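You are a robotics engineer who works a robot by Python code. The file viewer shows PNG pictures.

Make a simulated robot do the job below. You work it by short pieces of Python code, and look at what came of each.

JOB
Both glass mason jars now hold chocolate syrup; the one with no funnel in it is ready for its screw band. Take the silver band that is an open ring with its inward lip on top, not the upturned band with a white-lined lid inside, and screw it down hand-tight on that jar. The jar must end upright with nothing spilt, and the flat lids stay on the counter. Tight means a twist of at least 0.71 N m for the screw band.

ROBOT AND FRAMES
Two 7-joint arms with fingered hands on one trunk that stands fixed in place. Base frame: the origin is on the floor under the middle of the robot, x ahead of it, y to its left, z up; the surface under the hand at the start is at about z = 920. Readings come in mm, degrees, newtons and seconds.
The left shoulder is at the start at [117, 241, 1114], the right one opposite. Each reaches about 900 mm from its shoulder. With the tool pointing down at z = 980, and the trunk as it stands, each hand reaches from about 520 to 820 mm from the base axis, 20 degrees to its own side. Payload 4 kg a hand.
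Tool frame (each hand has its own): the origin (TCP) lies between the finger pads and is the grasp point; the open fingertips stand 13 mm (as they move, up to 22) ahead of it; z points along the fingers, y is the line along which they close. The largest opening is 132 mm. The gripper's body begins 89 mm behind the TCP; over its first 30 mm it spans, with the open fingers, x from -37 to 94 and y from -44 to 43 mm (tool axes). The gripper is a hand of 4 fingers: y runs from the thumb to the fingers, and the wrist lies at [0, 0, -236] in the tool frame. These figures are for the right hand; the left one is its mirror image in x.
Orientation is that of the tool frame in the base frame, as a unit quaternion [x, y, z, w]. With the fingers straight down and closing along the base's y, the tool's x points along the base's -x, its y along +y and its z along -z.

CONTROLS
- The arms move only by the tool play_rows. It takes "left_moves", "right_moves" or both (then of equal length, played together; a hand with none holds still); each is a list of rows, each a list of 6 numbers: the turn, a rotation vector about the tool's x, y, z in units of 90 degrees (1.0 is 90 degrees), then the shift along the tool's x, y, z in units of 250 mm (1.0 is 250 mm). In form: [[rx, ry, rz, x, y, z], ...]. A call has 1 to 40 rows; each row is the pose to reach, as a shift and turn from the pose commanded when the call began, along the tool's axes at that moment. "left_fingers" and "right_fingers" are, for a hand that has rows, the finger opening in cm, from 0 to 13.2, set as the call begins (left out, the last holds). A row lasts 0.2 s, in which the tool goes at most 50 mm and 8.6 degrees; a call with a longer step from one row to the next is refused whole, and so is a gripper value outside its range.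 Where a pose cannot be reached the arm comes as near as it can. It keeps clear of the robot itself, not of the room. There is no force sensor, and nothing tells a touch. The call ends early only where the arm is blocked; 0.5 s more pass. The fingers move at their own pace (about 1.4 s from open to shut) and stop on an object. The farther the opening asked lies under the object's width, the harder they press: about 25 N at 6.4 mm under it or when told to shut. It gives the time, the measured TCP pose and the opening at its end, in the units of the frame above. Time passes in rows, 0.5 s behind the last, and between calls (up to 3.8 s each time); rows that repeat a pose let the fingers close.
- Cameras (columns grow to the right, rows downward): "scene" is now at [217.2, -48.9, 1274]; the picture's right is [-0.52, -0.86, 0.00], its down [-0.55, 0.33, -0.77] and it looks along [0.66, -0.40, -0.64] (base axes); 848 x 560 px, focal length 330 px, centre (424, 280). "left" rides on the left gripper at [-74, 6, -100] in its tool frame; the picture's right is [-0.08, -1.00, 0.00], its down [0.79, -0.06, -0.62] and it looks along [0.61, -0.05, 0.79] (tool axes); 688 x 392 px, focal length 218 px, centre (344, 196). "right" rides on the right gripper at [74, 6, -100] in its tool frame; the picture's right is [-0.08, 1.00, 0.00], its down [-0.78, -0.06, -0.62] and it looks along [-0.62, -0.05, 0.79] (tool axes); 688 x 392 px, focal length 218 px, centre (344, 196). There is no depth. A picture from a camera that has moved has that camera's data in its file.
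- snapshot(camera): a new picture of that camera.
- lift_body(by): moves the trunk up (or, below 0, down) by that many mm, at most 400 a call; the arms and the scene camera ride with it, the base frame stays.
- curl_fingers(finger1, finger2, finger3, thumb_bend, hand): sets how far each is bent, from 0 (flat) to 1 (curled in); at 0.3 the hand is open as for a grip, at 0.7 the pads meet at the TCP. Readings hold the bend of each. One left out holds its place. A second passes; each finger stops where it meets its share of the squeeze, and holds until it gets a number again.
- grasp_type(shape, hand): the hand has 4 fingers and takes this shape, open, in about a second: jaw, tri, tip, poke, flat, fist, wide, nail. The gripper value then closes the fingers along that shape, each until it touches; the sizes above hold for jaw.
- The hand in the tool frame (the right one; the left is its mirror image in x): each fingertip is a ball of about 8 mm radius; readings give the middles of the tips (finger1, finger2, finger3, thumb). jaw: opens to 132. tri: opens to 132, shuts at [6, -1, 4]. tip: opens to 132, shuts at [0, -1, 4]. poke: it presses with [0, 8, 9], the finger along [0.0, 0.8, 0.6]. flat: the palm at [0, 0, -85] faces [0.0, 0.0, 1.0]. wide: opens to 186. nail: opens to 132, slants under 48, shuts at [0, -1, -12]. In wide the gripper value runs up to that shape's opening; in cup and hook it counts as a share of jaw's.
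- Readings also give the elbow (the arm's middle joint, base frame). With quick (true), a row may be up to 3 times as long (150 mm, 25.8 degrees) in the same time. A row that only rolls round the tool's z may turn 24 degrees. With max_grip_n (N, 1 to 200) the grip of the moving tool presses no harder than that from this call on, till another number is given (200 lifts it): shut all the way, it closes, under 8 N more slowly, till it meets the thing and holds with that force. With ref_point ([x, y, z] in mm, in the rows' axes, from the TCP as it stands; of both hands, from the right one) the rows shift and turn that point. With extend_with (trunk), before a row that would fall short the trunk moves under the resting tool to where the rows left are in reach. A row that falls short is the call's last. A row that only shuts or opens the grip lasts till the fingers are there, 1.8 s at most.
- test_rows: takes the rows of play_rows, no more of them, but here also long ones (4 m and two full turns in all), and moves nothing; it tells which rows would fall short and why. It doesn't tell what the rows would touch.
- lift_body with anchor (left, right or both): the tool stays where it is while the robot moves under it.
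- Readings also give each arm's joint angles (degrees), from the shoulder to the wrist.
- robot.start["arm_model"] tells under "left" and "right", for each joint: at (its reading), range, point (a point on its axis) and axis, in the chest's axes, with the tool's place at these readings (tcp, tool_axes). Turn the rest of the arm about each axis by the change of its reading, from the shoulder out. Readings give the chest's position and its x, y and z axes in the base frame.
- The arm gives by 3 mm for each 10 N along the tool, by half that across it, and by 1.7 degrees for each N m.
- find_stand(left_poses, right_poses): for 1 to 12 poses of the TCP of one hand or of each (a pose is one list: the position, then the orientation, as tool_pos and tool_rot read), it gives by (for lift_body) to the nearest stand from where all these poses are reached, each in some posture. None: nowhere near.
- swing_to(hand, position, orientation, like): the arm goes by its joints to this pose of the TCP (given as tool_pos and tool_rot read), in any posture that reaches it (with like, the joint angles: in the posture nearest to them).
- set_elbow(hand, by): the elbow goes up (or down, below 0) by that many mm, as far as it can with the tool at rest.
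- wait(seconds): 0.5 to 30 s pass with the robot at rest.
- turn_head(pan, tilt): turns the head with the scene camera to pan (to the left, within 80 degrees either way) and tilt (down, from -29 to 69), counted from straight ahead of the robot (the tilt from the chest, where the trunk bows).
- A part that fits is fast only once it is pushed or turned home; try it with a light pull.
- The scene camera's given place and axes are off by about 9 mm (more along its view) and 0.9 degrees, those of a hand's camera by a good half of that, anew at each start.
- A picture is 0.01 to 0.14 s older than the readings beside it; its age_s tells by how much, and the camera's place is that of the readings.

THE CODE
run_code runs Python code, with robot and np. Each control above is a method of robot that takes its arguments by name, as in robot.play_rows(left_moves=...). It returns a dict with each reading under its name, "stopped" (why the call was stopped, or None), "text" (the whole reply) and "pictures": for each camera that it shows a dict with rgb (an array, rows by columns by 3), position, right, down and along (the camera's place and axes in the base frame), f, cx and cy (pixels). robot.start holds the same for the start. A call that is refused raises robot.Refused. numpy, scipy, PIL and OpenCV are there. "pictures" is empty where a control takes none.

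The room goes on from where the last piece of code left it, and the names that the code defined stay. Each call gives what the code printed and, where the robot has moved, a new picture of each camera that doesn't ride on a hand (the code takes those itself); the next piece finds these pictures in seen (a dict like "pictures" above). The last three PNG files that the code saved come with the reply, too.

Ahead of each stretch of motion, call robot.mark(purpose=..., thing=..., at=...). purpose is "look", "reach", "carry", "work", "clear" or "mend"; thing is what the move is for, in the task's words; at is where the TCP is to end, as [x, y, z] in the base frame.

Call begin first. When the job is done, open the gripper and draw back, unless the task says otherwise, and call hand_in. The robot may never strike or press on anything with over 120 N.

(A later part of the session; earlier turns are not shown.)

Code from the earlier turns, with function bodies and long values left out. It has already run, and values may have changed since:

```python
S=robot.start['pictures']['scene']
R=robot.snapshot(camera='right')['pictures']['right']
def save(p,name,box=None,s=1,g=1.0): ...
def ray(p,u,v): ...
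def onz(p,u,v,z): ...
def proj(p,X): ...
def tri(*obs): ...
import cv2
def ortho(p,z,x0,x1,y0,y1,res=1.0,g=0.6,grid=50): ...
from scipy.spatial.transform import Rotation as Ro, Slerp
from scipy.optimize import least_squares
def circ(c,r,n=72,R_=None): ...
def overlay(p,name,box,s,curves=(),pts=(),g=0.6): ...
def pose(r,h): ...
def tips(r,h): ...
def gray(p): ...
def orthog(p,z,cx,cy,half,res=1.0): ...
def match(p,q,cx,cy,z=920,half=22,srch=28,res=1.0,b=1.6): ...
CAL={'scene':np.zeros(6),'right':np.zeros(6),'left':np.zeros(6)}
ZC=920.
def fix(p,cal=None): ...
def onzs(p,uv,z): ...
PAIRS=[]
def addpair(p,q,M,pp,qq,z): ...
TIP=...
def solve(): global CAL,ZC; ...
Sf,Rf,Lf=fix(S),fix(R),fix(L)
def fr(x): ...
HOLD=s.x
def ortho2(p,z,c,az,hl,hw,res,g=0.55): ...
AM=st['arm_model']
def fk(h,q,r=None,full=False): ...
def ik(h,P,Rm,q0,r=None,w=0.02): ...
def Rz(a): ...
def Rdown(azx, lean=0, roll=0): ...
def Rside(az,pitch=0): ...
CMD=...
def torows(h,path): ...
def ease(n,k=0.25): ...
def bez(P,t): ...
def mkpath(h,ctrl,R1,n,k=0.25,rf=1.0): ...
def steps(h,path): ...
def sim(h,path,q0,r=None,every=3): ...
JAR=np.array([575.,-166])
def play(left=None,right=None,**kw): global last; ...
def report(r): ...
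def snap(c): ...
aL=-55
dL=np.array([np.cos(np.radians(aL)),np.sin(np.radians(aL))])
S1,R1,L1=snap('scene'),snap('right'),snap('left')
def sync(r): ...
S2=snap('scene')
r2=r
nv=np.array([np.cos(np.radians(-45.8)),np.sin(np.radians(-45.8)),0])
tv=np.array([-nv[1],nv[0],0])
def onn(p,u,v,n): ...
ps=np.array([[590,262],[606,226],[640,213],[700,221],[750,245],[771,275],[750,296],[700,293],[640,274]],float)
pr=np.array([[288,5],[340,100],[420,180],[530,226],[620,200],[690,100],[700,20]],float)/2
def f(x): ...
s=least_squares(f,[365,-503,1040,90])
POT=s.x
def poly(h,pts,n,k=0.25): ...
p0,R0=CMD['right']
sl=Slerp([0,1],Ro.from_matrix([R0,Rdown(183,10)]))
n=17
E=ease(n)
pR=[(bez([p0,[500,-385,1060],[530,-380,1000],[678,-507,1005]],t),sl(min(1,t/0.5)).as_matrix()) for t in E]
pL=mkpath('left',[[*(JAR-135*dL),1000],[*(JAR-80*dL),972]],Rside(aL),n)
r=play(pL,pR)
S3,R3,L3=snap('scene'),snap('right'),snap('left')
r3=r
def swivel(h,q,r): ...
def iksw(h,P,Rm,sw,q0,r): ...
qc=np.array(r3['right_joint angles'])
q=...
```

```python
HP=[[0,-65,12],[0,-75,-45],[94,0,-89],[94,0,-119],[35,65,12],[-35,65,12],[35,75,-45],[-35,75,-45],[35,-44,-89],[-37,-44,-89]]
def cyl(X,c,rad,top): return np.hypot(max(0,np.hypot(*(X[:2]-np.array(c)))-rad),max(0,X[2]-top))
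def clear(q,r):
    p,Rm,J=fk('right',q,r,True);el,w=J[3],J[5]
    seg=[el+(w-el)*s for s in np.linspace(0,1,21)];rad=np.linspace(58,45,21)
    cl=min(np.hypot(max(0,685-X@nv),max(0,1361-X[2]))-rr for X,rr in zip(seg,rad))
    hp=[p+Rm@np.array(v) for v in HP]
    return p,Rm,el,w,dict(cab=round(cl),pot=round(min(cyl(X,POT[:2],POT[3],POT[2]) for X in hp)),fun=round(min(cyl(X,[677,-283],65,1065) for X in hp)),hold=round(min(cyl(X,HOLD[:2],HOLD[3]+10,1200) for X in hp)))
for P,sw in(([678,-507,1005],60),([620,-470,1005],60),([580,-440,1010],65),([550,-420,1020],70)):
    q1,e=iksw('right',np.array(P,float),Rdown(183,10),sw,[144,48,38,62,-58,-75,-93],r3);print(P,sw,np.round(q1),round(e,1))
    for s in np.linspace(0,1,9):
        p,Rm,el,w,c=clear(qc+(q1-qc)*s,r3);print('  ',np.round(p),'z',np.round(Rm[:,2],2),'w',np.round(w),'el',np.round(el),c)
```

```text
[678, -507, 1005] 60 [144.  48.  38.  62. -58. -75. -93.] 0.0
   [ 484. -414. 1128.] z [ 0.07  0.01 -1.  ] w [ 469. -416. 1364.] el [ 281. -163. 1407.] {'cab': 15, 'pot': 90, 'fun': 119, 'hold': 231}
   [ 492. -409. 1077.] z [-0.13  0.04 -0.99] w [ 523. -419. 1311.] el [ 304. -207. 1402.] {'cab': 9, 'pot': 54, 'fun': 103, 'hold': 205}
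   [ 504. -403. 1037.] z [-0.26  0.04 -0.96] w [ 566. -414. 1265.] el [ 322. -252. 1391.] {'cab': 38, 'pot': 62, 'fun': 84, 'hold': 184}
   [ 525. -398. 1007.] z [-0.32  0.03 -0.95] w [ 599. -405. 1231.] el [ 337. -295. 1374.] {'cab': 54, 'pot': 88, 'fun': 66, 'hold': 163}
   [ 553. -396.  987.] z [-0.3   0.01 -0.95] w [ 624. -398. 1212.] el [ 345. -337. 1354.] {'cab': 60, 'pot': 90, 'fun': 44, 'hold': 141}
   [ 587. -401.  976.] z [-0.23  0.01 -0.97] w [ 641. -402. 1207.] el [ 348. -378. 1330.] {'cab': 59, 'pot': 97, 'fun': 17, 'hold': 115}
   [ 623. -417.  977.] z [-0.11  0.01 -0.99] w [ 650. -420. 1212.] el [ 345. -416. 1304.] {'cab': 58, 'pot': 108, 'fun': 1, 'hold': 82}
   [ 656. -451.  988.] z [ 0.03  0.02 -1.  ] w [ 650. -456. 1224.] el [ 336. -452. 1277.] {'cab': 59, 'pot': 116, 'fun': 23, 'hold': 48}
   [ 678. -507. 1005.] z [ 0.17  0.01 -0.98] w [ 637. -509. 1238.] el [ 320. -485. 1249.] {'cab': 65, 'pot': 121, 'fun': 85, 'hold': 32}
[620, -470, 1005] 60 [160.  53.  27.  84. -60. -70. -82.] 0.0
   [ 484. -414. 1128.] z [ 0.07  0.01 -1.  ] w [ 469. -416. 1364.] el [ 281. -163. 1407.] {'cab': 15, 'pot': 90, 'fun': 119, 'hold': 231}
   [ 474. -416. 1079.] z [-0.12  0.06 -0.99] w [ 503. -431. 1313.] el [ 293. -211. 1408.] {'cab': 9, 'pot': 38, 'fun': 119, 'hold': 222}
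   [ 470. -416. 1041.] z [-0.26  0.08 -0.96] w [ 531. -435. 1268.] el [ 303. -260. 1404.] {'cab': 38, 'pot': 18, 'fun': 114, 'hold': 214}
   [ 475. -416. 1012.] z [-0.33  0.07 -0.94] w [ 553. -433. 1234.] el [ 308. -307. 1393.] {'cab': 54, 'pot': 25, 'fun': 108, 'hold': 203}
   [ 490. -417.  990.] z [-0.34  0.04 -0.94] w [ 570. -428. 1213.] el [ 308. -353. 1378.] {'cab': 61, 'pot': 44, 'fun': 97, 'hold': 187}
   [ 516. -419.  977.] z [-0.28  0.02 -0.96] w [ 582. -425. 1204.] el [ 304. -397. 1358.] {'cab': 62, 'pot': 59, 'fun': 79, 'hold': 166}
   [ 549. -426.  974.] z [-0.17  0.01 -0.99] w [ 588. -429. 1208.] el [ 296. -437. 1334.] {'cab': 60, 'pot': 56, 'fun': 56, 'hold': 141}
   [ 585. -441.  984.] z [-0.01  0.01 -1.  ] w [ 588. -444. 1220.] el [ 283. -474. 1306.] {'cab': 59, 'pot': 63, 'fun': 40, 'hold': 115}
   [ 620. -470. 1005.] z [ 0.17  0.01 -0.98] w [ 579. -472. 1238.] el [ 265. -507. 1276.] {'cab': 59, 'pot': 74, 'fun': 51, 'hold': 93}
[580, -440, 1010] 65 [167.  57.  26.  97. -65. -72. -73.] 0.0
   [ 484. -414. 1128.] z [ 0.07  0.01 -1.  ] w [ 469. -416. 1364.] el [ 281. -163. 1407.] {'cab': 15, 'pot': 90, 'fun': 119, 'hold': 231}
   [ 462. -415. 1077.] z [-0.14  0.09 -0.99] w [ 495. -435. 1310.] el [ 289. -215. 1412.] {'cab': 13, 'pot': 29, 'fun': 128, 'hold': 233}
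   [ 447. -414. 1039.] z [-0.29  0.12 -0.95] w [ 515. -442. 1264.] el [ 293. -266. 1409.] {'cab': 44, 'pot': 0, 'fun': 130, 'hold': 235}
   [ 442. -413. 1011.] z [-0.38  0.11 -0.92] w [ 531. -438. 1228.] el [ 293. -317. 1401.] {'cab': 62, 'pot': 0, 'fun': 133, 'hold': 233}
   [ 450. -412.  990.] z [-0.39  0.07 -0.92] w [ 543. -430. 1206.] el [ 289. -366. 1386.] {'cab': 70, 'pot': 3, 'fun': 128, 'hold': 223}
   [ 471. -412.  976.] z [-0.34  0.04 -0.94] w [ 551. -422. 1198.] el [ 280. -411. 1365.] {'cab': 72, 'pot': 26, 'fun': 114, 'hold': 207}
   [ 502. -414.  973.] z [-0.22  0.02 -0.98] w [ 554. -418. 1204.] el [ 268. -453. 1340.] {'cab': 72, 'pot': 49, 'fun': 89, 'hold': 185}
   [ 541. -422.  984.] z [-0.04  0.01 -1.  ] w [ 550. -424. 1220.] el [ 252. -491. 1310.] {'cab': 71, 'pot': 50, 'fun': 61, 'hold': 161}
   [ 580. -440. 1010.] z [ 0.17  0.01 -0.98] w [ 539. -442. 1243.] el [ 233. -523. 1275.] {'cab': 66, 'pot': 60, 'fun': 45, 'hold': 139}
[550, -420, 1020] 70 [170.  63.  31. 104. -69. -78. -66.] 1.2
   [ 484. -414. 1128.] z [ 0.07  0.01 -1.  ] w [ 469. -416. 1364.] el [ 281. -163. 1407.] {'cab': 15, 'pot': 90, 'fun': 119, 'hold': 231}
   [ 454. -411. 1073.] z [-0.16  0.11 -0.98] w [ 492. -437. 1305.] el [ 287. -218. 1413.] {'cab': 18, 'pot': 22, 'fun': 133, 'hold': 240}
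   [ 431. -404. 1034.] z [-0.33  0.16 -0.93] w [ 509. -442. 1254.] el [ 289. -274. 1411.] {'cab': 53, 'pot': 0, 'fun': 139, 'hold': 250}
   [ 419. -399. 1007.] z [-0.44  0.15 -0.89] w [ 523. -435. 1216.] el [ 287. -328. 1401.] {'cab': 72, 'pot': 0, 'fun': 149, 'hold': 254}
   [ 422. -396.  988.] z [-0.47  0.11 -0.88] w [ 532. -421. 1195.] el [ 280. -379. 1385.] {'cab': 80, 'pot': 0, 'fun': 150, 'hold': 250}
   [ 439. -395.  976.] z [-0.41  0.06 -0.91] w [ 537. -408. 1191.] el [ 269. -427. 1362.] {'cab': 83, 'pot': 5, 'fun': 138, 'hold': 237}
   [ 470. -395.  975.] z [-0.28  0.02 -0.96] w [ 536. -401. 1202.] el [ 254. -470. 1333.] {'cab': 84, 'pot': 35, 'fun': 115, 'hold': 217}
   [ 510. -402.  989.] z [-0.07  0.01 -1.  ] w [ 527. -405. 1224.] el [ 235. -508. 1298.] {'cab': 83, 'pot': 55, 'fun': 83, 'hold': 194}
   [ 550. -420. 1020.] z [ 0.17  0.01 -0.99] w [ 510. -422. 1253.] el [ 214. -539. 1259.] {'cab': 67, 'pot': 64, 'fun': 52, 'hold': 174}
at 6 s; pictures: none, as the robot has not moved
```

```python
import itertools
out=[]
for x,y,z,lean,sw in itertools.product((610,640,665),(-490,-520),(1010,1040),(10,20),(35,45,55)):
    q1,e=iksw('right',np.array([x,y,z],float),Rdown(183,lean),sw,[150,42,25,70,-48,-70,-93],r3)
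    if e>0.5: continue
    cs=[clear(qc+(q1-qc)*s,r3) for s in np.linspace(0.04,1,25)]
    m={k:min(c[4][k] for c in cs) for k in cs[0][4]}
    out.append((min(m['cab']*2,m['pot'],m['fun'],m['hold']),x,y,z,lean,sw,m,round(min(c[0][2] for c in cs)),np.round(q1).tolist()))
out.sort(key=lambda o:-o[0])
for o in out[:14]: print(o)
# rows first, then swing
def simrows(path,q,r):
    for p,Rm in path:
        q,e=ik('right',p,Rm,q,r);c=clear(q,r);print('  ',np.round(p),'w',np.round(c[3]),'el',np.round(c[2]),c[4],np.round(q),round(swivel('right',q,r)))
    return q
pa=mkpath('right',[[505,-445,1085],[575,-480,1045]],Rdown(183,18),8)
qa=simrows(pa,qc,r3)
for sw in(40,50,60):
    q1,e=iksw('right',np.array([672,-507,1010.]),Rdown(183,10),sw,[150,42,25,70,-48,-70,-93],r3)
    cs=[clear(qa+(q1-qa)*s,r3) for s in np.linspace(0,1,25)]
    print(sw,{k:min(c[4][k] for c in cs) for k in cs[0][4]},round(min(c[0][2] for c in cs)))
```

```text
(0, 610, -490, 1010, 10, 55, {'cab': 0, 'pot': 17, 'fun': 63, 'hold': 101}, 989, [165.0, 51.0, 18.0, 84.0, -55.0, -68.0, -86.0])
(0, 610, -490, 1040, 10, 55, {'cab': 0, 'pot': 23, 'fun': 61, 'hold': 101}, 1011, [167.0, 49.0, 18.0, 81.0, -53.0, -71.0, -88.0])
(0, 640, -490, 1010, 10, 55, {'cab': 0, 'pot': 34, 'fun': 38, 'hold': 71}, 985, [157.0, 49.0, 25.0, 76.0, -54.0, -70.0, -88.0])
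(0, 640, -490, 1010, 20, 45, {'cab': 0, 'pot': 26, 'fun': 64, 'hold': 86}, 991, [168.0, 46.0, 7.0, 86.0, -47.0, -51.0, -91.0])
(0, 640, -490, 1010, 20, 55, {'cab': 0, 'pot': 18, 'fun': 58, 'hold': 86}, 980, [166.0, 52.0, 16.0, 86.0, -57.0, -56.0, -85.0])
(0, 640, -490, 1040, 20, 55, {'cab': 0, 'pot': 23, 'fun': 56, 'hold': 86}, 1002, [169.0, 51.0, 16.0, 84.0, -54.0, -60.0, -87.0])
(0, 665, -490, 1010, 10, 55, {'cab': 0, 'pot': 46, 'fun': 15, 'hold': 46}, 983, [151.0, 47.0, 30.0, 68.0, -54.0, -72.0, -90.0])
(0, 665, -490, 1010, 20, 55, {'cab': 0, 'pot': 31, 'fun': 39, 'hold': 61}, 976, [160.0, 51.0, 21.0, 80.0, -56.0, -58.0, -87.0])
(-2, 610, -490, 1010, 10, 45, {'cab': -1, 'pot': 24, 'fun': 69, 'hold': 101}, 998, [167.0, 45.0, 9.0, 84.0, -46.0, -63.0, -91.0])
(-2, 610, -520, 1010, 10, 55, {'cab': -1, 'pot': 23, 'fun': 79, 'hold': 100}, 994, [164.0, 52.0, 17.0, 79.0, -54.0, -69.0, -91.0])
(-2, 640, -490, 1010, 10, 45, {'cab': -1, 'pot': 39, 'fun': 47, 'hold': 71}, 995, [160.0, 44.0, 14.0, 76.0, -45.0, -65.0, -93.0])
(-2, 640, -490, 1040, 10, 55, {'cab': -1, 'pot': 39, 'fun': 35, 'hold': 71}, 1007, [159.0, 47.0, 24.0, 73.0, -52.0, -73.0, -90.0])
(-2, 640, -520, 1010, 20, 55, {'cab': -1, 'pot': 25, 'fun': 76, 'hold': 87}, 986, [166.0, 53.0, 15.0, 82.0, -55.0, -57.0, -91.0])
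(-2, 665, -490, 1010, 20, 45, {'cab': -1, 'pot': 38, 'fun': 49, 'hold': 61}, 988, [163.0, 45.0, 12.0, 80.0, -46.0, -53.0, -92.0])
   [ 486. -416. 1125.] w [ 468. -418. 1360.] el [ 281. -165. 1407.] {'cab': 14, 'pot': 88, 'fun': 117, 'hold': 229} [ 169.  -17.  -53.  102.   36.  -75. -149.] -37
   [ 493. -424. 1114.] w [ 467. -427. 1349.] el [ 284. -173. 1408.] {'cab': 10, 'pot': 80, 'fun': 110, 'hold': 223} [ 169.  -16.  -53.  103.   37.  -72. -150.] -36
   [ 504. -435. 1100.] w [ 468. -437. 1333.] el [ 289. -185. 1407.] {'cab': 8, 'pot': 75, 'fun': 102, 'hold': 213} [ 168.  -13.  -52.  103.   39.  -68. -152.] -34
   [ 517. -446. 1086.] w [ 473. -449. 1318.] el [ 296. -199. 1405.] {'cab': 10, 'pot': 77, 'fun': 95, 'hold': 201} [ 167.  -11.  -51.  103.   41.  -64. -154.] -32
   [ 534. -457. 1072.] w [ 479. -460. 1302.] el [ 304. -214. 1402.] {'cab': 17, 'pot': 87, 'fun': 88, 'hold': 186} [ 165.   -8.  -50.  102.   44.  -61. -156.] -31
   [ 553. -468. 1059.] w [ 489. -472. 1286.] el [ 313. -231. 1397.] {'cab': 27, 'pot': 87, 'fun': 84, 'hold': 169} [ 164.   -6.  -49.  100.   46.  -58. -157.] -29
   [ 569. -477. 1049.] w [ 498. -481. 1274.] el [ 321. -244. 1392.] {'cab': 32, 'pot': 74, 'fun': 82, 'hold': 155} [ 162.   -3.  -48.   98.   47.  -56. -158.] -28
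   [ 575. -480. 1045.] w [ 502. -484. 1270.] el [ 324. -248. 1389.] {'cab': 33, 'pot': 69, 'fun': 82, 'hold': 150} [ 162.   -3.  -48.   98.   48.  -55. -159.] -27
40 {'cab': 33, 'pot': 49, 'fun': 24, 'hold': 38} 973
50 {'cab': 33, 'pot': 45, 'fun': 12, 'hold': 38} 961
60 {'cab': 33, 'pot': 41, 'fun': 0, 'hold': 37} 947
at 6 s; pictures: none, as the robot has not moved
```

```python
p0,R0=CMD['right'];w0=p0-236*R0[:,2]
Rend=Rdown(183,14);sl=Slerp([0,0.45,1],Ro.from_matrix([R0,Rdown(183,17),Rend]))
Pend=np.array([622,-512,1040.]);wend=Pend-236*Rend[:,2]
n=14
pa=[]
for t in ease(n):
    Rm=sl(t).as_matrix();w=bez([w0,[430,-440,1310],[460,-485,1270],wend],t);pa.append((w+236*Rm[:,2],Rm))
qa=simrows(pa,qc,r3)
pL=mkpath('left',[[*(JAR-120*dL),995],[*(JAR-80*dL),972]],Rside(aL),n,k=0.15)
print(steps('left',pL),steps('right',pa))
for sw in(35,45,55):
    q1,e=iksw('right',np.array([676,-510,1015.]),Rdown(183,10),sw,[150,42,25,70,-48,-70,-93],r3)
    cs=[clear(qa+(q1-qa)*s,r3) for s in np.linspace(0,1,25)]
    print(sw,np.round(q1),{k:min(c[4][k] for c in cs) for k in cs[0][4]},[np.round(c[0]).tolist() for c in cs[::6]])
print(robot.test_rows(left_moves=torows('left',pL),right_moves=torows('right',pa))['text'])
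```

```text
[ 485. -414. 1126.] w [ 466. -417. 1362.] el [ 280. -163. 1408.] {'cab': 16, 'pot': 88, 'fun': 118, 'hold': 231} [ 169.  -17.  -53.  102.   36.  -75. -149.] -37
   [ 485. -417. 1120.] w [ 462. -420. 1355.] el [ 279. -166. 1409.] {'cab': 17, 'pot': 83, 'fun': 116, 'hold': 231} [ 169.  -17.  -53.  103.   37.  -73. -150.] -36
   [ 488. -423. 1110.] w [ 457. -426. 1345.] el [ 278. -171. 1410.] {'cab': 18, 'pot': 76, 'fun': 113, 'hold': 229} [ 170.  -16.  -53.  105.   38.  -70. -152.] -35
   [ 495. -431. 1099.] w [ 453. -434. 1331.] el [ 279. -180. 1412.] {'cab': 20, 'pot': 70, 'fun': 108, 'hold': 225} [ 170.  -14.  -52.  106.   40.  -66. -154.] -33
   [ 505. -440. 1088.] w [ 453. -443. 1319.] el [ 281. -192. 1413.] {'cab': 22, 'pot': 70, 'fun': 102, 'hold': 217} [ 170.  -12.  -51.  107.   42.  -62. -156.] -31
   [ 520. -450. 1080.] w [ 456. -453. 1307.] el [ 285. -206. 1413.] {'cab': 24, 'pot': 78, 'fun': 95, 'hold': 205} [ 169.  -10.  -50.  107.   45.  -59. -158.] -29
   [ 531. -460. 1071.] w [ 463. -463. 1297.] el [ 293. -219. 1410.] {'cab': 26, 'pot': 85, 'fun': 92, 'hold': 194} [ 168.   -8.  -50.  105.   46.  -57. -159.] -28
   [ 540. -470. 1061.] w [ 474. -473. 1288.] el [ 304. -230. 1403.] {'cab': 28, 'pot': 84, 'fun': 94, 'hold': 183} [ 165.   -6.  -50.  103.   46.  -57. -159.] -28
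   [ 552. -480. 1053.] w [ 489. -484. 1281.] el [ 317. -241. 1395.] {'cab': 28, 'pot': 82, 'fun': 94, 'hold': 168} [ 163.   -4.  -50.   99.   46.  -57. -159.] -28
   [ 569. -491. 1047.] w [ 507. -494. 1275.] el [ 331. -252. 1384.] {'cab': 26, 'pot': 77, 'fun': 94, 'hold': 150} [ 160.   -2.  -49.   95.   45.  -58. -157.] -29
   [ 589. -500. 1043.] w [ 529. -503. 1271.] el [ 345. -263. 1371.] {'cab': 23, 'pot': 76, 'fun': 95, 'hold': 129} [ 157.   -0.  -49.   89.   45.  -60. -155.] -30
   [ 606. -507. 1041.] w [ 547. -510. 1270.] el [ 356. -272. 1360.] {'cab': 21, 'pot': 80, 'fun': 96, 'hold': 111} [ 154.    1.  -49.   84.   45.  -62. -153.] -30
   [ 617. -510. 1040.] w [ 560. -513. 1269.] el [ 363. -278. 1353.] {'cab': 20, 'pot': 86, 'fun': 96, 'hold': 100} [ 153.    2.  -49.   81.   45.  -63. -151.] -31
   [ 622. -512. 1040.] w [ 565. -515. 1269.] el [ 366. -280. 1349.] {'cab': 20, 'pot': 89, 'fun': 96, 'hold': 94} [ 152.    3.  -49.   79.   45.  -63. -151.] -31
(np.float64(13.081018088278672), np.float64(6.052321325798553)) (np.float64(22.310650890194726), np.float64(2.7853257225501737))
35 [ 152.   37.   11.   61.  -33.  -67. -103.] {'cab': 20, 'pot': 72, 'fun': 57, 'hold': 34} [[622.0, -512.0, 1040.0], [617.0, -489.0, 994.0], [625.0, -477.0, 977.0], [647.0, -483.0, 985.0], [676.0, -510.0, 1015.0]]
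45 [150.  42.  21.  61. -43. -70. -99.] {'cab': 20, 'pot': 67, 'fun': 45, 'hold': 34} [[622.0, -512.0, 1040.0], [612.0, -480.0, 983.0], [619.0, -464.0, 964.0], [645.0, -472.0, 976.0], [676.0, -510.0, 1015.0]]
55 [147.  46.  31.  61. -53. -74. -95.] {'cab': 20, 'pot': 62, 'fun': 30, 'hold': 34} [[622.0, -512.0, 1040.0], [607.0, -468.0, 970.0], [614.0, -446.0, 950.0], [643.0, -457.0, 966.0], [676.0, -510.0, 1015.0]]
every row is in reach
left fingertips at the last pose, as now bent (base frame): [[592.0, -62.0, 996.0], [592.0, -62.0, 973.0], [592.0, -62.0, 950.0], [469.0, -147.0, 973.0]]
right fingertips at the last pose, as now bent (base frame): [[601.0, -461.0, 1029.0], [623.0, -460.0, 1035.0], [645.0, -458.0, 1040.0], [628.0, -568.0, 1037.0]]
at 6 s; pictures: scene
```

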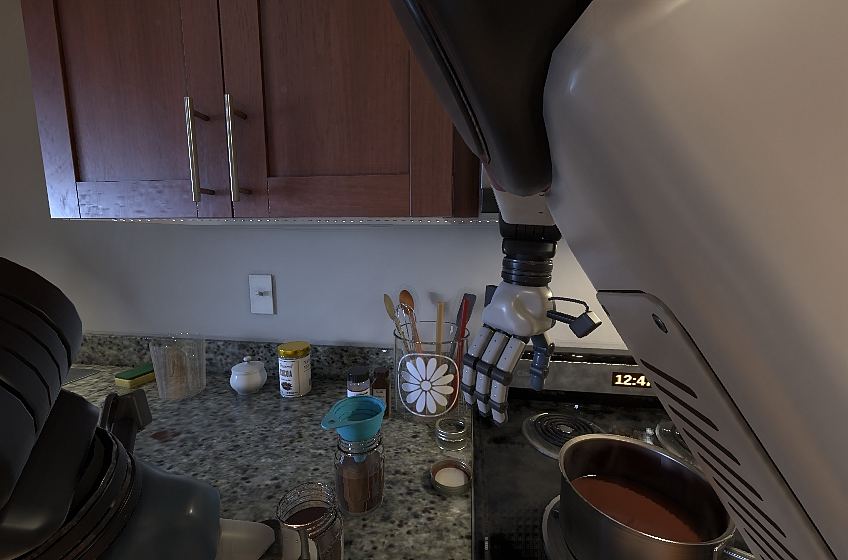

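```python
robot.mark(purpose='reach',thing='silver screw band (right hand) and the jar with no funnel (left hand)',at=[622,-512,1040])
r=play(pL,pa)
txt=r['text'];print(txt[txt.find('right_elbow'):])
if r['stopped'] or 'out of reach' in txt: sync(r)
S4,R4,L4=snap('scene'),snap('right'),snap('left');r4=r
save(R4,'r.png',None,2,0.7);save(L4,'l.png',None,2,0.7)
```

```text
t 9.0 stopped None
left [529.4 -99.3 972.1] dpos [0.3 1.2 0.1] drot [ 0.47  0.03 -0.34] open 131.9 q [102.8, 30.4, 65.0, 128.8, -35.4, 49.4, 24.4] elbow [427.1, 392.5, 1082.0]
   tips [[-23.1, 74.4, 4.6], [0.0, 73.6, 5.4], [22.9, 74.2, 5.6], [-0.7, -76.5, 4.6]] [0.3, 0.3, 0.3, 0.3]
right [ 624.7 -513.  1040.7] dpos [ 2.7 -1.   0.7] drot [-0.27  0.08  0.09] open 88.7 q [152.3, 3.0, -48.8, 78.6, 43.8, -63.4, -150.2] elbow [367.2, -282.9, 1347.3]
   tips [[22.9, 54.2, 5.2], [-0.1, 53.9, 5.4], [-22.9, 53.2, 4.5], [-0.3, -56.3, 3.9]] [0.42, 0.42, 0.42, 0.44]
right_elbow: [367.2, -282.9, 1347.3]
left joints allow a turn about the tool's z of: [190.0, -270.0]
right joints allow a turn about the tool's z of: [330.0, -80.0]
trunk travel left (down, up): [-129.0, 222.0]
chest position: [99.6, -0.2, 1115.6]
chest axes: [[0.9639, 0.0, -0.2662], [0.0, 1.0, 0.0], [0.2662, 0.0, 0.9639]]
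head pan, tilt: [-38.1, 8.1]
at 9 s; pictures: scene, r.png, l.png
```

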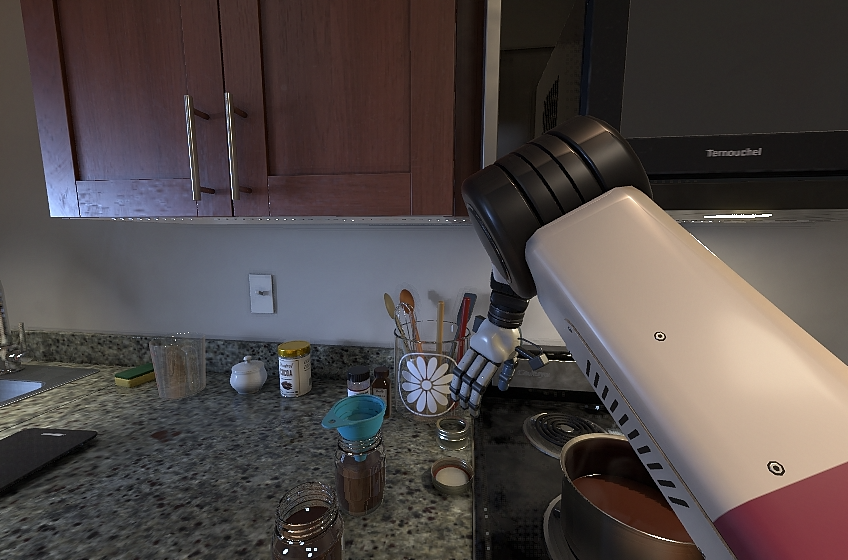

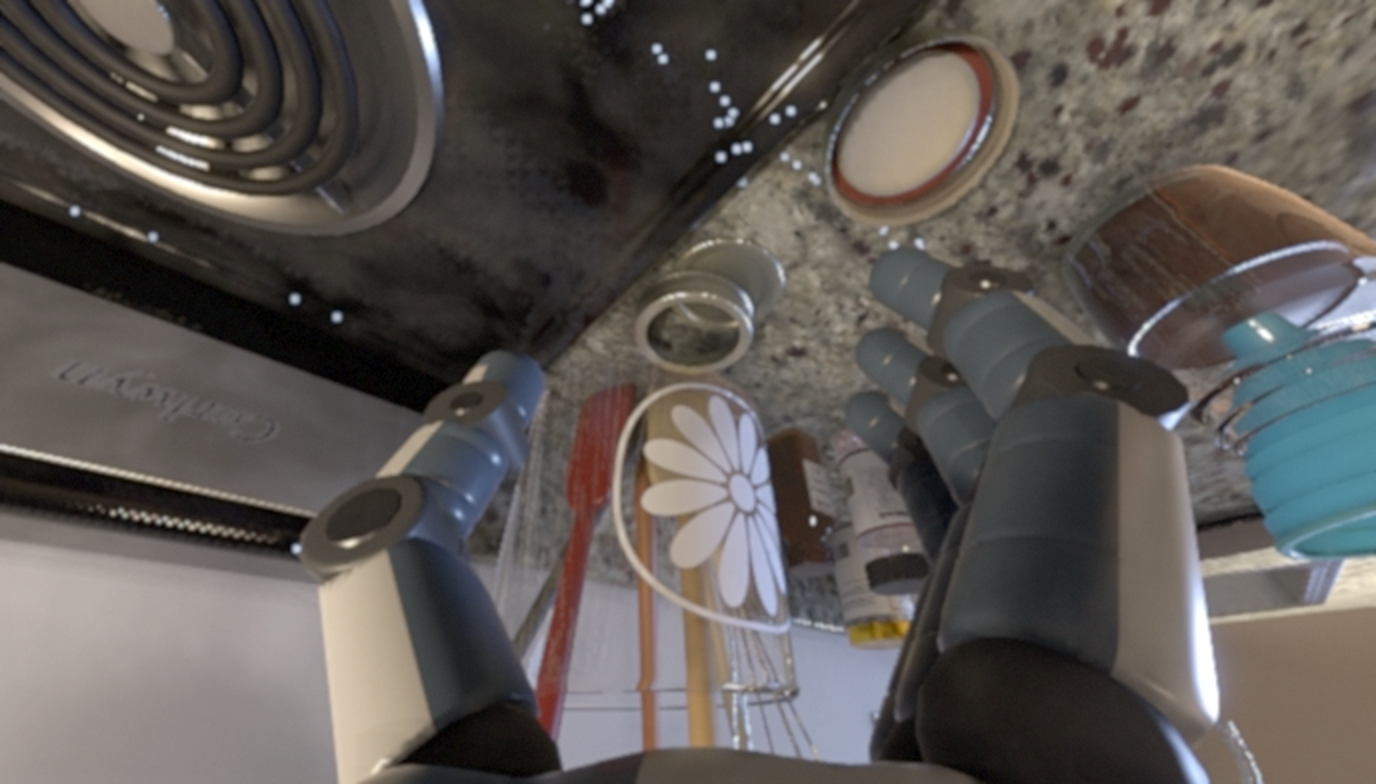

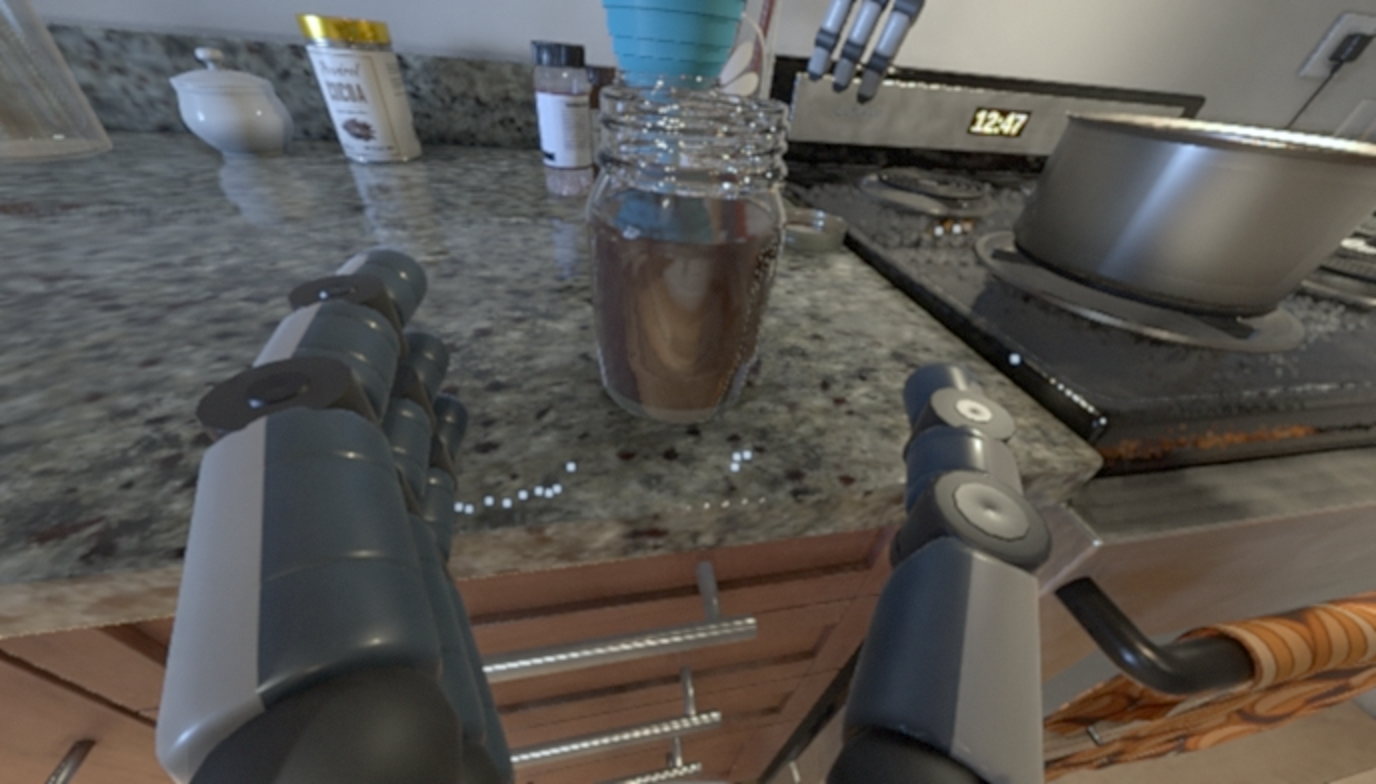

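```python
def autopair(p,q,xs,ys,thr=0.8,half=18,srch=9,excl=()):
    pf,qf=fix(p),fix(q);M=[]
    for x in xs:
        for y in ys:
            X=np.array([x,y,0])
            if X@nv<445 or X@tv<130: continue
            if any(np.hypot(x-a,y-b)<c for a,b,c in excl): continue
            if not orthog(qf,ZC,x,y,half+srch)[1]: continue
            m=match(pf,qf,x,y,ZC,half,srch)
            if m and thr<m[0]<0.999: M.append((x,y,m[1],m[2]))
    if len(M)>=4:
        M=np.array(M);med=np.median(M[:,2:],0);M=M[np.linalg.norm(M[:,2:]-med,axis=1)<3.0]
        print(p['cam'],q['cam'],len(M),'shift',np.round(med,2));
        if len(M)>=4: addpair(p,q,M,pf,qf,ZC)
    else: print(p['cam'],q['cam'],'few')
EX=[(600,-415,60),(703,-505,65),(575,-166,60),(675,-280,60),(834,-550,110)]
xs=range(420,800,20);ys=range(-480,60,20)
for p,q in((S,R4),(R,R4),(R3,R4),(S,R3),(S,L3),(S,L1),(S,L4),(L3,L4),(R3,L3),(S,S2),(S2,R4)): autopair(p,q,xs,ys,excl=EX)
solve()
Sf,Rf,R4f,L4f,S4f=map(fix,(S,R,R4,L4,S4))
qa=np.array(r4['right_joint angles'])
Ph=np.array([676,-510,1022.]);Rh=Rdown(183,10)
q1,e=iksw('right',Ph,Rh,35,[150,42,25,70,-48,-70,-93],r4)
cs=[clear(qa+(q1-qa)*s,r4) for s in np.linspace(0,1,25)]
print(np.round(q1),{k:min(c[4][k] for c in cs) for k in cs[0][4]},[np.round(c[0]).tolist() for c in cs[::4]])
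overlay(R4f,'a.png',(300,105,410,200),9,[circ([710,-510,936],35)])
```

```text
scene right 18 shift [-1.57 -0.21]
right right 16 shift [-1.95 -0.06]
right right 19 shift [-0.05 -0.29]
scene right 57 shift [-1.18 -0.32]
scene left 32 shift [-1.3   4.11]
scene left 24 shift [-2.21  2.21]
scene left 5 shift [-5.49  6.04]
left left 4 shift [1.08 4.46]
right left 31 shift [-0.02  4.66]
scene scene 63 shift [0.02 0.04]
scene right 20 shift [-1.52 -0.28]
{'scene': array([-1.55, -1.42,  7.61,  0.35, -1.11, -0.29]), 'right': array([-0.97,  0.57,  2.27,  0.08, -0.4 ,  0.05]), 'left': array([ 1.85, -0.94, -0.09, -0.44, -0.34, -0.18])} 912.2
sd [0.73 0.41 0.17 0.03 0.05 0.02 0.84 0.44 0.29 0.04 0.05 0.06 0.63 0.69
 0.5  0.14 0.13 0.06 0.38]
scene right 64 [-0.42 -0.25] [0.36 0.23]
scene left 30 [-0.96  1.31] [0.85 1.38]
scene right 18 [-0.22 -0.16] [0.17 0.21]
right right 16 [ 0.58 -0.12] [0.53 0.19]
right right 19 [-0.72 -0.  ] [0.75 0.17]
scene right 57 [0.4 0.1] [0.43 0.13]
scene left 32 [-0.02 -0.21] [0.16 0.18]
scene left 24 [ 1.18 -0.18] [1.16 0.23]
scene left 5 [0.29 0.17] [0.27 0.18]
left left 4 [0.07 0.42] [0.07 0.22]
right left 31 [-0.29 -0.41] [0.37 0.44]
scene scene 63 [0.19 0.08] [0.18 0.09]
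scene right 20 [-0.03 -0.21] [0.18 0.21]
[[1.9, -2.8], [2.7, -3.1], [2.9, -2.7], [2.1, -3.5], [-0.0, -1.2], [-1.2, 0.7], [6.5, -0.2], [5.8, -0.4], [5.5, 0.3], [-6.0, 2.0], [0.8, 4.0], [2.3, 0.2], [1.0, -0.9], [-3.4, 1.6]]
[ 153.   37.   10.   61.  -32.  -68. -103.] {'cab': 22, 'pot': 75, 'fun': 57, 'hold': 34} [[625.0, -514.0, 1038.0], [621.0, -497.0, 1006.0], [621.0, -484.0, 987.0], [628.0, -478.0, 981.0], [641.0, -480.0, 985.0], [658.0, -490.0, 999.0], [676.0, -510.0, 1022.0]]
at 9 s; pictures: a.png
```

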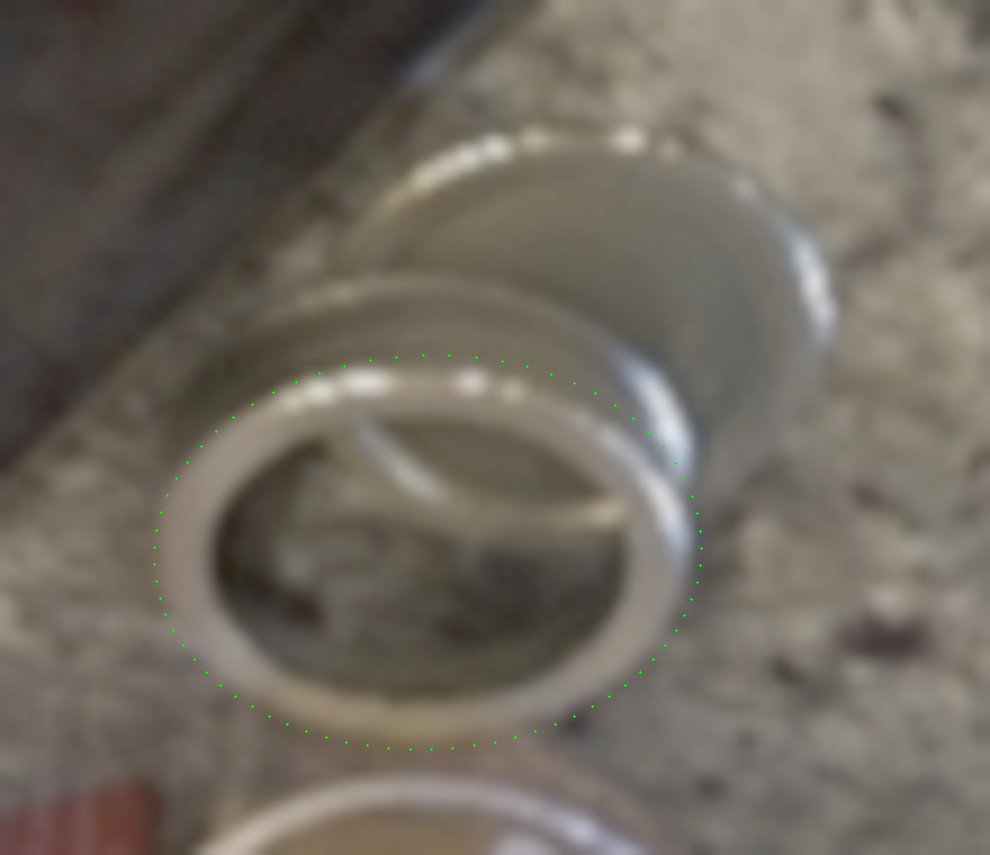

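```python
PN={}
KF={'scene':0.,'right':0.,'left':0.}
def fix(p,cal=None,pn=None,kf=None):
    c=(cal or CAL)[p['cam']]
    if pn is not False: c=c+(pn if pn is not None else PN).get(id(p),0)
    if '_A' not in p:
        A=np.c_[p['right'],p['down'],p['along']];u,_,vt=np.linalg.svd(A);p['_A']=u@vt
    A=p['_A'];B=A@Ro.from_rotvec(np.radians(c[3:])).as_matrix()
    q=dict(p);q.update(position=np.array(p['position'])+A@c[:3],right=B[:,0],down=B[:,1],along=B[:,2],f=p['f']*(1+(kf or KF)[p['cam']]/100));return q
def solve(sf=0.05,sp=0.8,sr=0.15,verbose=True):
    global CAL,ZC,PN,KF
    pics={}
    for p,q,a,b in PAIRS: pics[id(p)]=p;pics[id(q)]=q
    for t in TIP: pics[id(t[0])]=t[0]
    ids=list(pics)
    def un(x): return {'scene':x[:6],'right':x[6:12],'left':x[12:18]},x[18],{'scene':x[19],'right':x[20],'left':x[21]},{k:x[22+6*i:28+6*i] for i,k in enumerate(ids)}
    def res(x):
        cal,z,kf,pn=un(x);r=[];F={k:fix(pics[k],cal,pn,kf) for k in ids}
        for p,q,a,b in PAIRS:
            r.append((onzs(F[id(p)],a,z)-onzs(F[id(q)],b,z))[:,:2].ravel()/(0.25*np.sqrt(max(len(a),10)/8)))
        for p,X,uv,s in TIP: r.append((proj(F[id(p)] if p['cam']=='scene' else fix(p,cal,False,kf),X)[0]-uv)/s)
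        r+= [x[:3]/[6,6,9],x[3:6]/0.7,x[6:9]/3.5,x[9:12]/0.4,x[12:15]/3.5,x[15:18]/0.4,[(z-920)/4],x[19:22]/sf,(x[22:].reshape(-1,6)/[sp,sp,sp,sr,sr,sr]).ravel()]
        return np.concatenate(r)
    s=least_squares(res,np.r_[CAL['scene'],CAL['right'],CAL['left'],ZC,0,0,0,np.zeros(6*len(ids))],loss='soft_l1',f_scale=1.5)
    CAL,ZC,KF,PN=un(s.x)
    sd=np.sqrt(np.diag(np.linalg.inv(s.jac.T@s.jac)))
    print({k:np.round(v,2).tolist() for k,v in CAL.items()},'ZC',round(ZC,1),'+-',round(sd[18],1),'kf',np.round(s.x[19:22],2),'cost',round(s.cost,1))
    if verbose:
        print('sd',np.round(sd[:18],2))
        for k in ids: print(pics[k]['cam'],np.round(PN[k],2))
        for p,q,a,b in PAIRS:
            e=(onzs(fix(p),a,ZC)-onzs(fix(q),b,ZC))[:,:2];print(p['cam'],q['cam'],len(a),np.round(e.mean(0),2),np.round(np.median(abs(e),0),2))
        print(np.round([proj(fix(p,pn=None if p['cam']=='scene' else False),X)[0]-uv for p,X,uv,s in TIP],1).tolist())
solve(sf=1.0,verbose=False)
solve()
```

```text
{'scene': [-2.71, -1.17, 6.52, 0.53, -0.88, -0.2], 'right': [-0.4, 0.15, -1.39, -0.16, -0.47, 0.32], 'left': [0.69, 0.16, 0.45, -0.12, 0.07, 0.0]} ZC 915.5 +- 0.9 kf [0.4  0.12 0.23] cost 95.3
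{'scene': [-2.49, -1.51, 7.26, 0.54, -0.91, -0.21], 'right': [-0.63, 0.15, -1.39, -0.18, -0.45, 0.32], 'left': [0.61, 0.18, 0.67, -0.15, 0.06, -0.0]} ZC 915.5 +- 0.9 kf [0.01 0.   0.  ] cost 96.3
sd [1.25 0.96 1.01 0.12 0.17 0.13 0.78 0.69 0.92 0.12 0.17 0.14 0.74 0.7
 0.8  0.15 0.13 0.13]
scene [-0.16 -0.02  0.14  0.02 -0.03 -0.01]
right [-0.19 -0.57  0.56  0.06 -0.04 -0.02]
left [-0.43  0.3   0.28 -0.31 -0.18 -0.09]
right [-0.88  0.39  0.01 -0.07 -0.06  0.04]
right [-0.1   0.15  0.11 -0.03 -0.05  0.03]
left [0.25 0.11 0.46 0.02 0.05 0.09]
left [-0.38  0.29 -0.18  0.02  0.03  0.  ]
left [ 0.28 -1.79 -1.82  0.2   0.03  0.01]
scene [ 0.11 -0.01 -0.09  0.   -0.    0.  ]
scene right 64 [ 0.03 -0.05] [0.17 0.15]
scene left 30 [-0.07 -0.  ] [0.16 0.2 ]
scene right 18 [-0.05 -0.05] [0.12 0.16]
right right 16 [ 0.08 -0.07] [0.13 0.22]
right right 19 [-0.01  0.04] [0.08 0.1 ]
scene right 57 [-0.01  0.02] [0.1  0.12]
scene left 32 [-0.  0.] [0.07 0.1 ]
scene left 24 [-0.    0.01] [0.04 0.12]
scene left 5 [0.03 0.01] [0.17 0.08]
left left 4 [-0.03 -0.01] [0.06 0.27]
right left 31 [-0.   -0.01] [0.09 0.1 ]
scene scene 63 [0.02 0.02] [0.07 0.08]
scene right 20 [0.02 0.01] [0.18 0.18]
[[1.3, -1.0], [2.1, -1.3], [2.3, -1.0], [0.9, -1.6], [0.4, 0.3], [-0.7, 2.4], [1.1, 0.9], [1.5, -0.7], [2.0, -0.9], [-2.9, 2.4], [-0.0, 2.8], [1.6, -0.4], [0.2, -1.1], [-2.7, 0.5]]
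at 9 s; pictures: none, as the robot has not moved
```

```python
robot.mark(purpose='reach',thing='silver screw band',at=Ph.tolist())
r=robot.swing_to(hand='right',position=Ph.tolist(),orientation=Ro.from_matrix(Rh).as_quat().tolist(),like=q1.tolist())
CMD['right']=(Ph,Rh);report(r);txt=r['text'];print(txt[txt.find('right_elbow'):]);r5=r
S5,R5,L5=snap('scene'),snap('right'),snap('left')
save(R5,'r.png',None,2,0.7)
overlay(fix(R5),'a.png',(285,95,425,215),7,[circ([710,-510,936],35)])
```

```text
t 11.2 stopped None
left [525.9 -99.5 973.1] dpos [-3.2  1.   1.1] drot [ 0.18 -0.18 -0.2 ] open 131.9 q [100.6, 30.3, 65.1, 127.5, -37.0, 48.9, 25.1] elbow [423.5, 390.3, 1085.5]
   tips [[-23.1, 74.4, 4.6], [0.0, 73.6, 5.4], [22.9, 74.2, 5.6], [-0.7, -76.5, 4.6]] [0.3, 0.3, 0.3, 0.3]
right [ 674.6 -509.8 1022.3] dpos [-1.4  0.2  0.3] drot [-0.05  0.24  0.1 ] open 88.8 q [150.6, 36.4, 11.1, 59.4, -32.3, -68.0, -103.7] elbow [332.8, -437.8, 1299.1]
   tips [[22.9, 54.2, 5.2], [-0.1, 53.9, 5.4], [-23.4, 53.8, 4.8], [-0.3, -56.3, 3.9]] [0.42, 0.42, 0.42, 0.44]
right_elbow: [332.8, -437.8, 1299.1]
trunk travel left (down, up): [-129.0, 222.0]
chest position: [93.0, 0.4, 1123.8]
chest axes: [[0.9686, 0.0, -0.2485], [0.0001, 1.0, 0.0003], [0.2485, -0.0003, 0.9686]]
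head pan, tilt: [-38.1, 8.0]
at 11 s; pictures: scene, r.png, a.png
```

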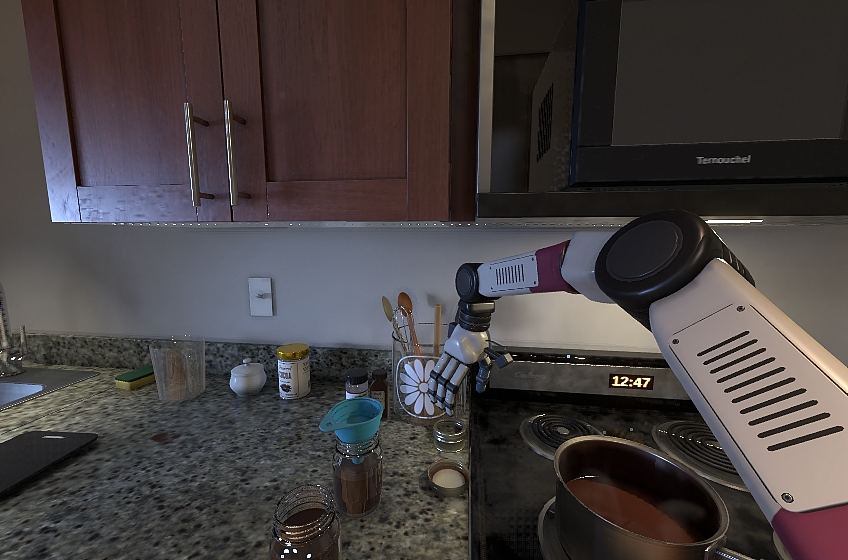

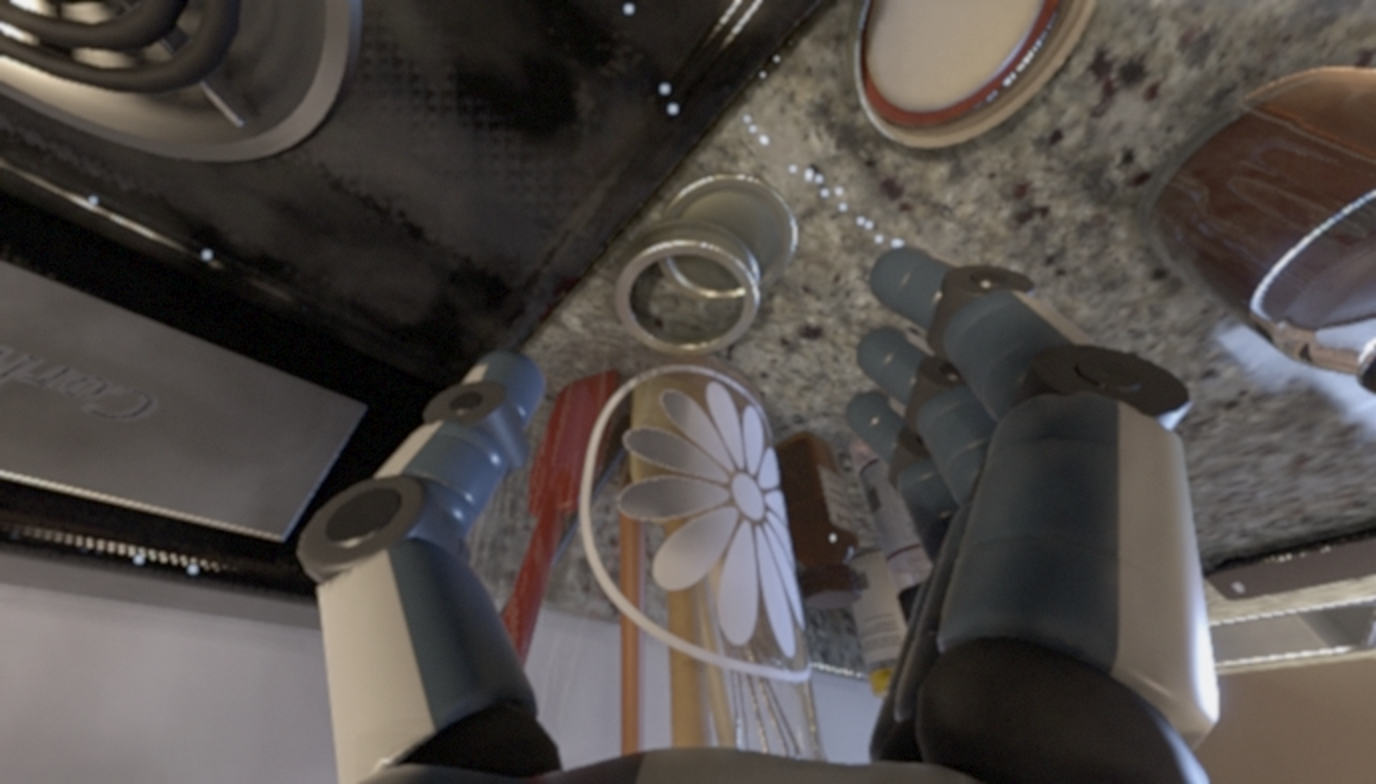

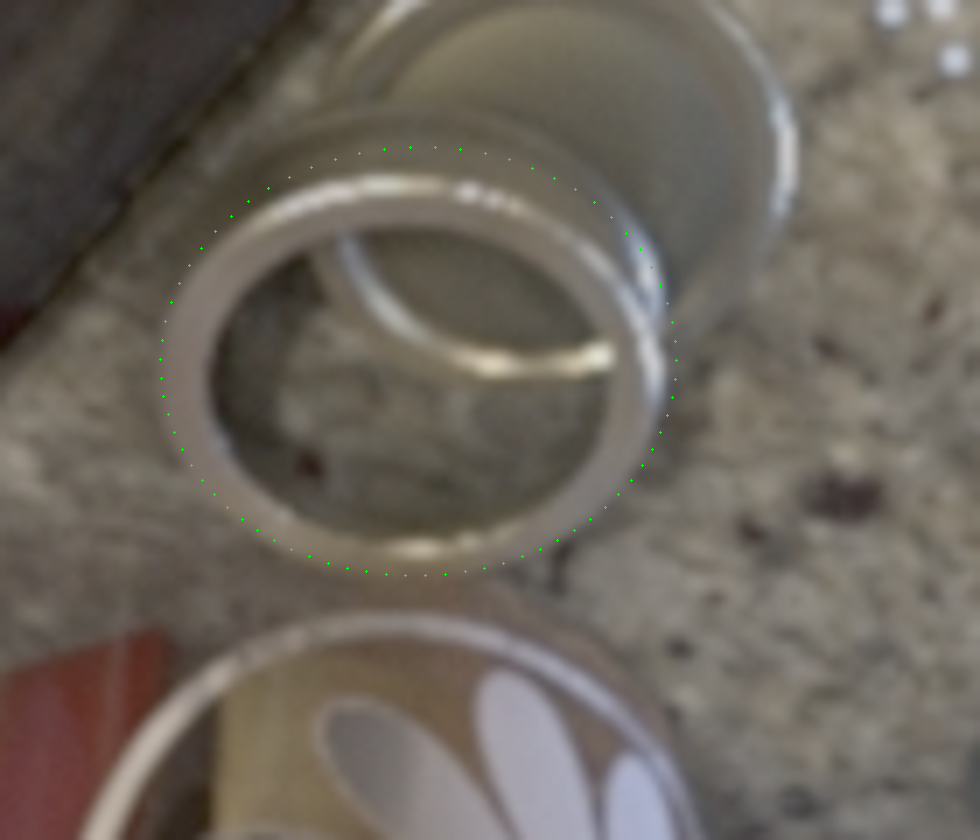

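```python
for p,q in((R4,R5),(S,R5),(S2,S5),(S5,R5),(S2,S4)): autopair(p,q,range(600,800,14) if q is R5 else xs,range(-500,-300,14) if q is R5 else ys,excl=EX,half=14)
solve(verbose=False)
R4f,R5f,Sf,S5f=map(fix,(R4,R5,S,S5))
from scipy.ndimage import map_coordinates
def edgepts(p,C,sign,w=3.0,sig=0.7,mask=None):
    g=gray(p);g=cv2.GaussianBlur(g,(0,0),sig);uv=proj(p,C)[:-1];T=np.roll(uv,-1,0)-np.roll(uv,1,0);N=np.c_[T[:,1],-T[:,0]];N/=np.linalg.norm(N,axis=1)[:,None]
    N*=np.sign(((uv-uv.mean(0))*N).sum(1))[:,None];s=np.arange(-w,w+.01,0.1);out=[]
    for i,(a,nn) in enumerate(zip(uv,N)):
        if mask is not None and not mask[i]: continue
        P=a+s[:,None]*nn-0.5;v=map_coordinates(g,[P[:,1],P[:,0]],order=3);d=sign*np.gradient(v);k=d.argmax()
        if 2<k<len(s)-3 and d[k]>0.001: out.append(a+s[k]*nn)
    return np.array(out)
def Rtilt(a,b): return Ro.from_rotvec(np.radians([a,b,0])).as_matrix()
def cres(p,uv,c,Rm,r):
    d=p['along']+np.outer((uv[:,0]-p['cx'])/p['f'],p['right'])+np.outer((uv[:,1]-p['cy'])/p['f'],p['down'])
    nrm=Rm[:,2];P=p['position']+d*(((c-p['position'])@nrm)/(d@nrm))[:,None]
    return np.linalg.norm(P-c,axis=1)-r
x=np.array([711.5,-510.5,935.5,0,0,27.5])
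for it in range(3):
    obs=[(p,edgepts(p,circ(x[:3],x[5],R_=Rtilt(*x[3:5])),1,w=2.5)) for p in(R4f,R5f,Sf,S5f)]
    s=least_squares(lambda x:np.concatenate([cres(p,uv,x[:3],Rtilt(*x[3:5]),x[5])*w for (p,uv),w in zip(obs,(1,1,.4,.4))]),x,loss='soft_l1',f_scale=0.4);x=s.x
    print(np.round(x,1),[len(o[1]) for o in obs],np.median(abs(s.fun)))
RG=x.copy();Rr=Rtilt(*x[3:5])
cs=[circ(x[:3],x[5],R_=Rr),circ(x[:3]-1.5*Rr[:,2],34.3,R_=Rr),circ(x[:3]-17*Rr[:,2],35,R_=Rr),circ([686,-489,ZC+2],33)]
overlay(R5f,'a.png',(295,75,415,190),8,cs);overlay(R4f,'b.png',(305,110,405,195),9,cs);overlay(Sf,'c.png',(470,195,520,235),18,cs)
```

```text
right right 27 shift [0.06 0.07]
scene right 30 shift [ 0.35 -0.01]
scene scene 103 shift [-0.08  0.83]
scene right 33 shift [ 0.19 -0.87]
scene scene 102 shift [-0.17  0.13]
{'scene': [-2.3, -1.64, 7.11, 0.55, -0.92, -0.23], 'right': [-0.84, 0.23, -1.49, -0.17, -0.41, 0.31], 'left': [0.54, 0.18, 0.7, -0.16, 0.09, -0.02]} ZC 915.5 +- 0.8 kf [0.01 0.   0.  ] cost 159.0
[ 714.7 -511.7  932.2    1.5    2.    28. ] [66, 59, 70, 65] 0.31929102626782857
[ 715.2 -511.8  931.6    2.2    1.6   27.9] [63, 70, 65, 70] 0.31958952010501207
[ 715.3 -511.8  931.5    2.2    1.5   27.9] [64, 72, 65, 71] 0.3198604118647932
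at 11 s; pictures: a.png, b.png, c.png
```

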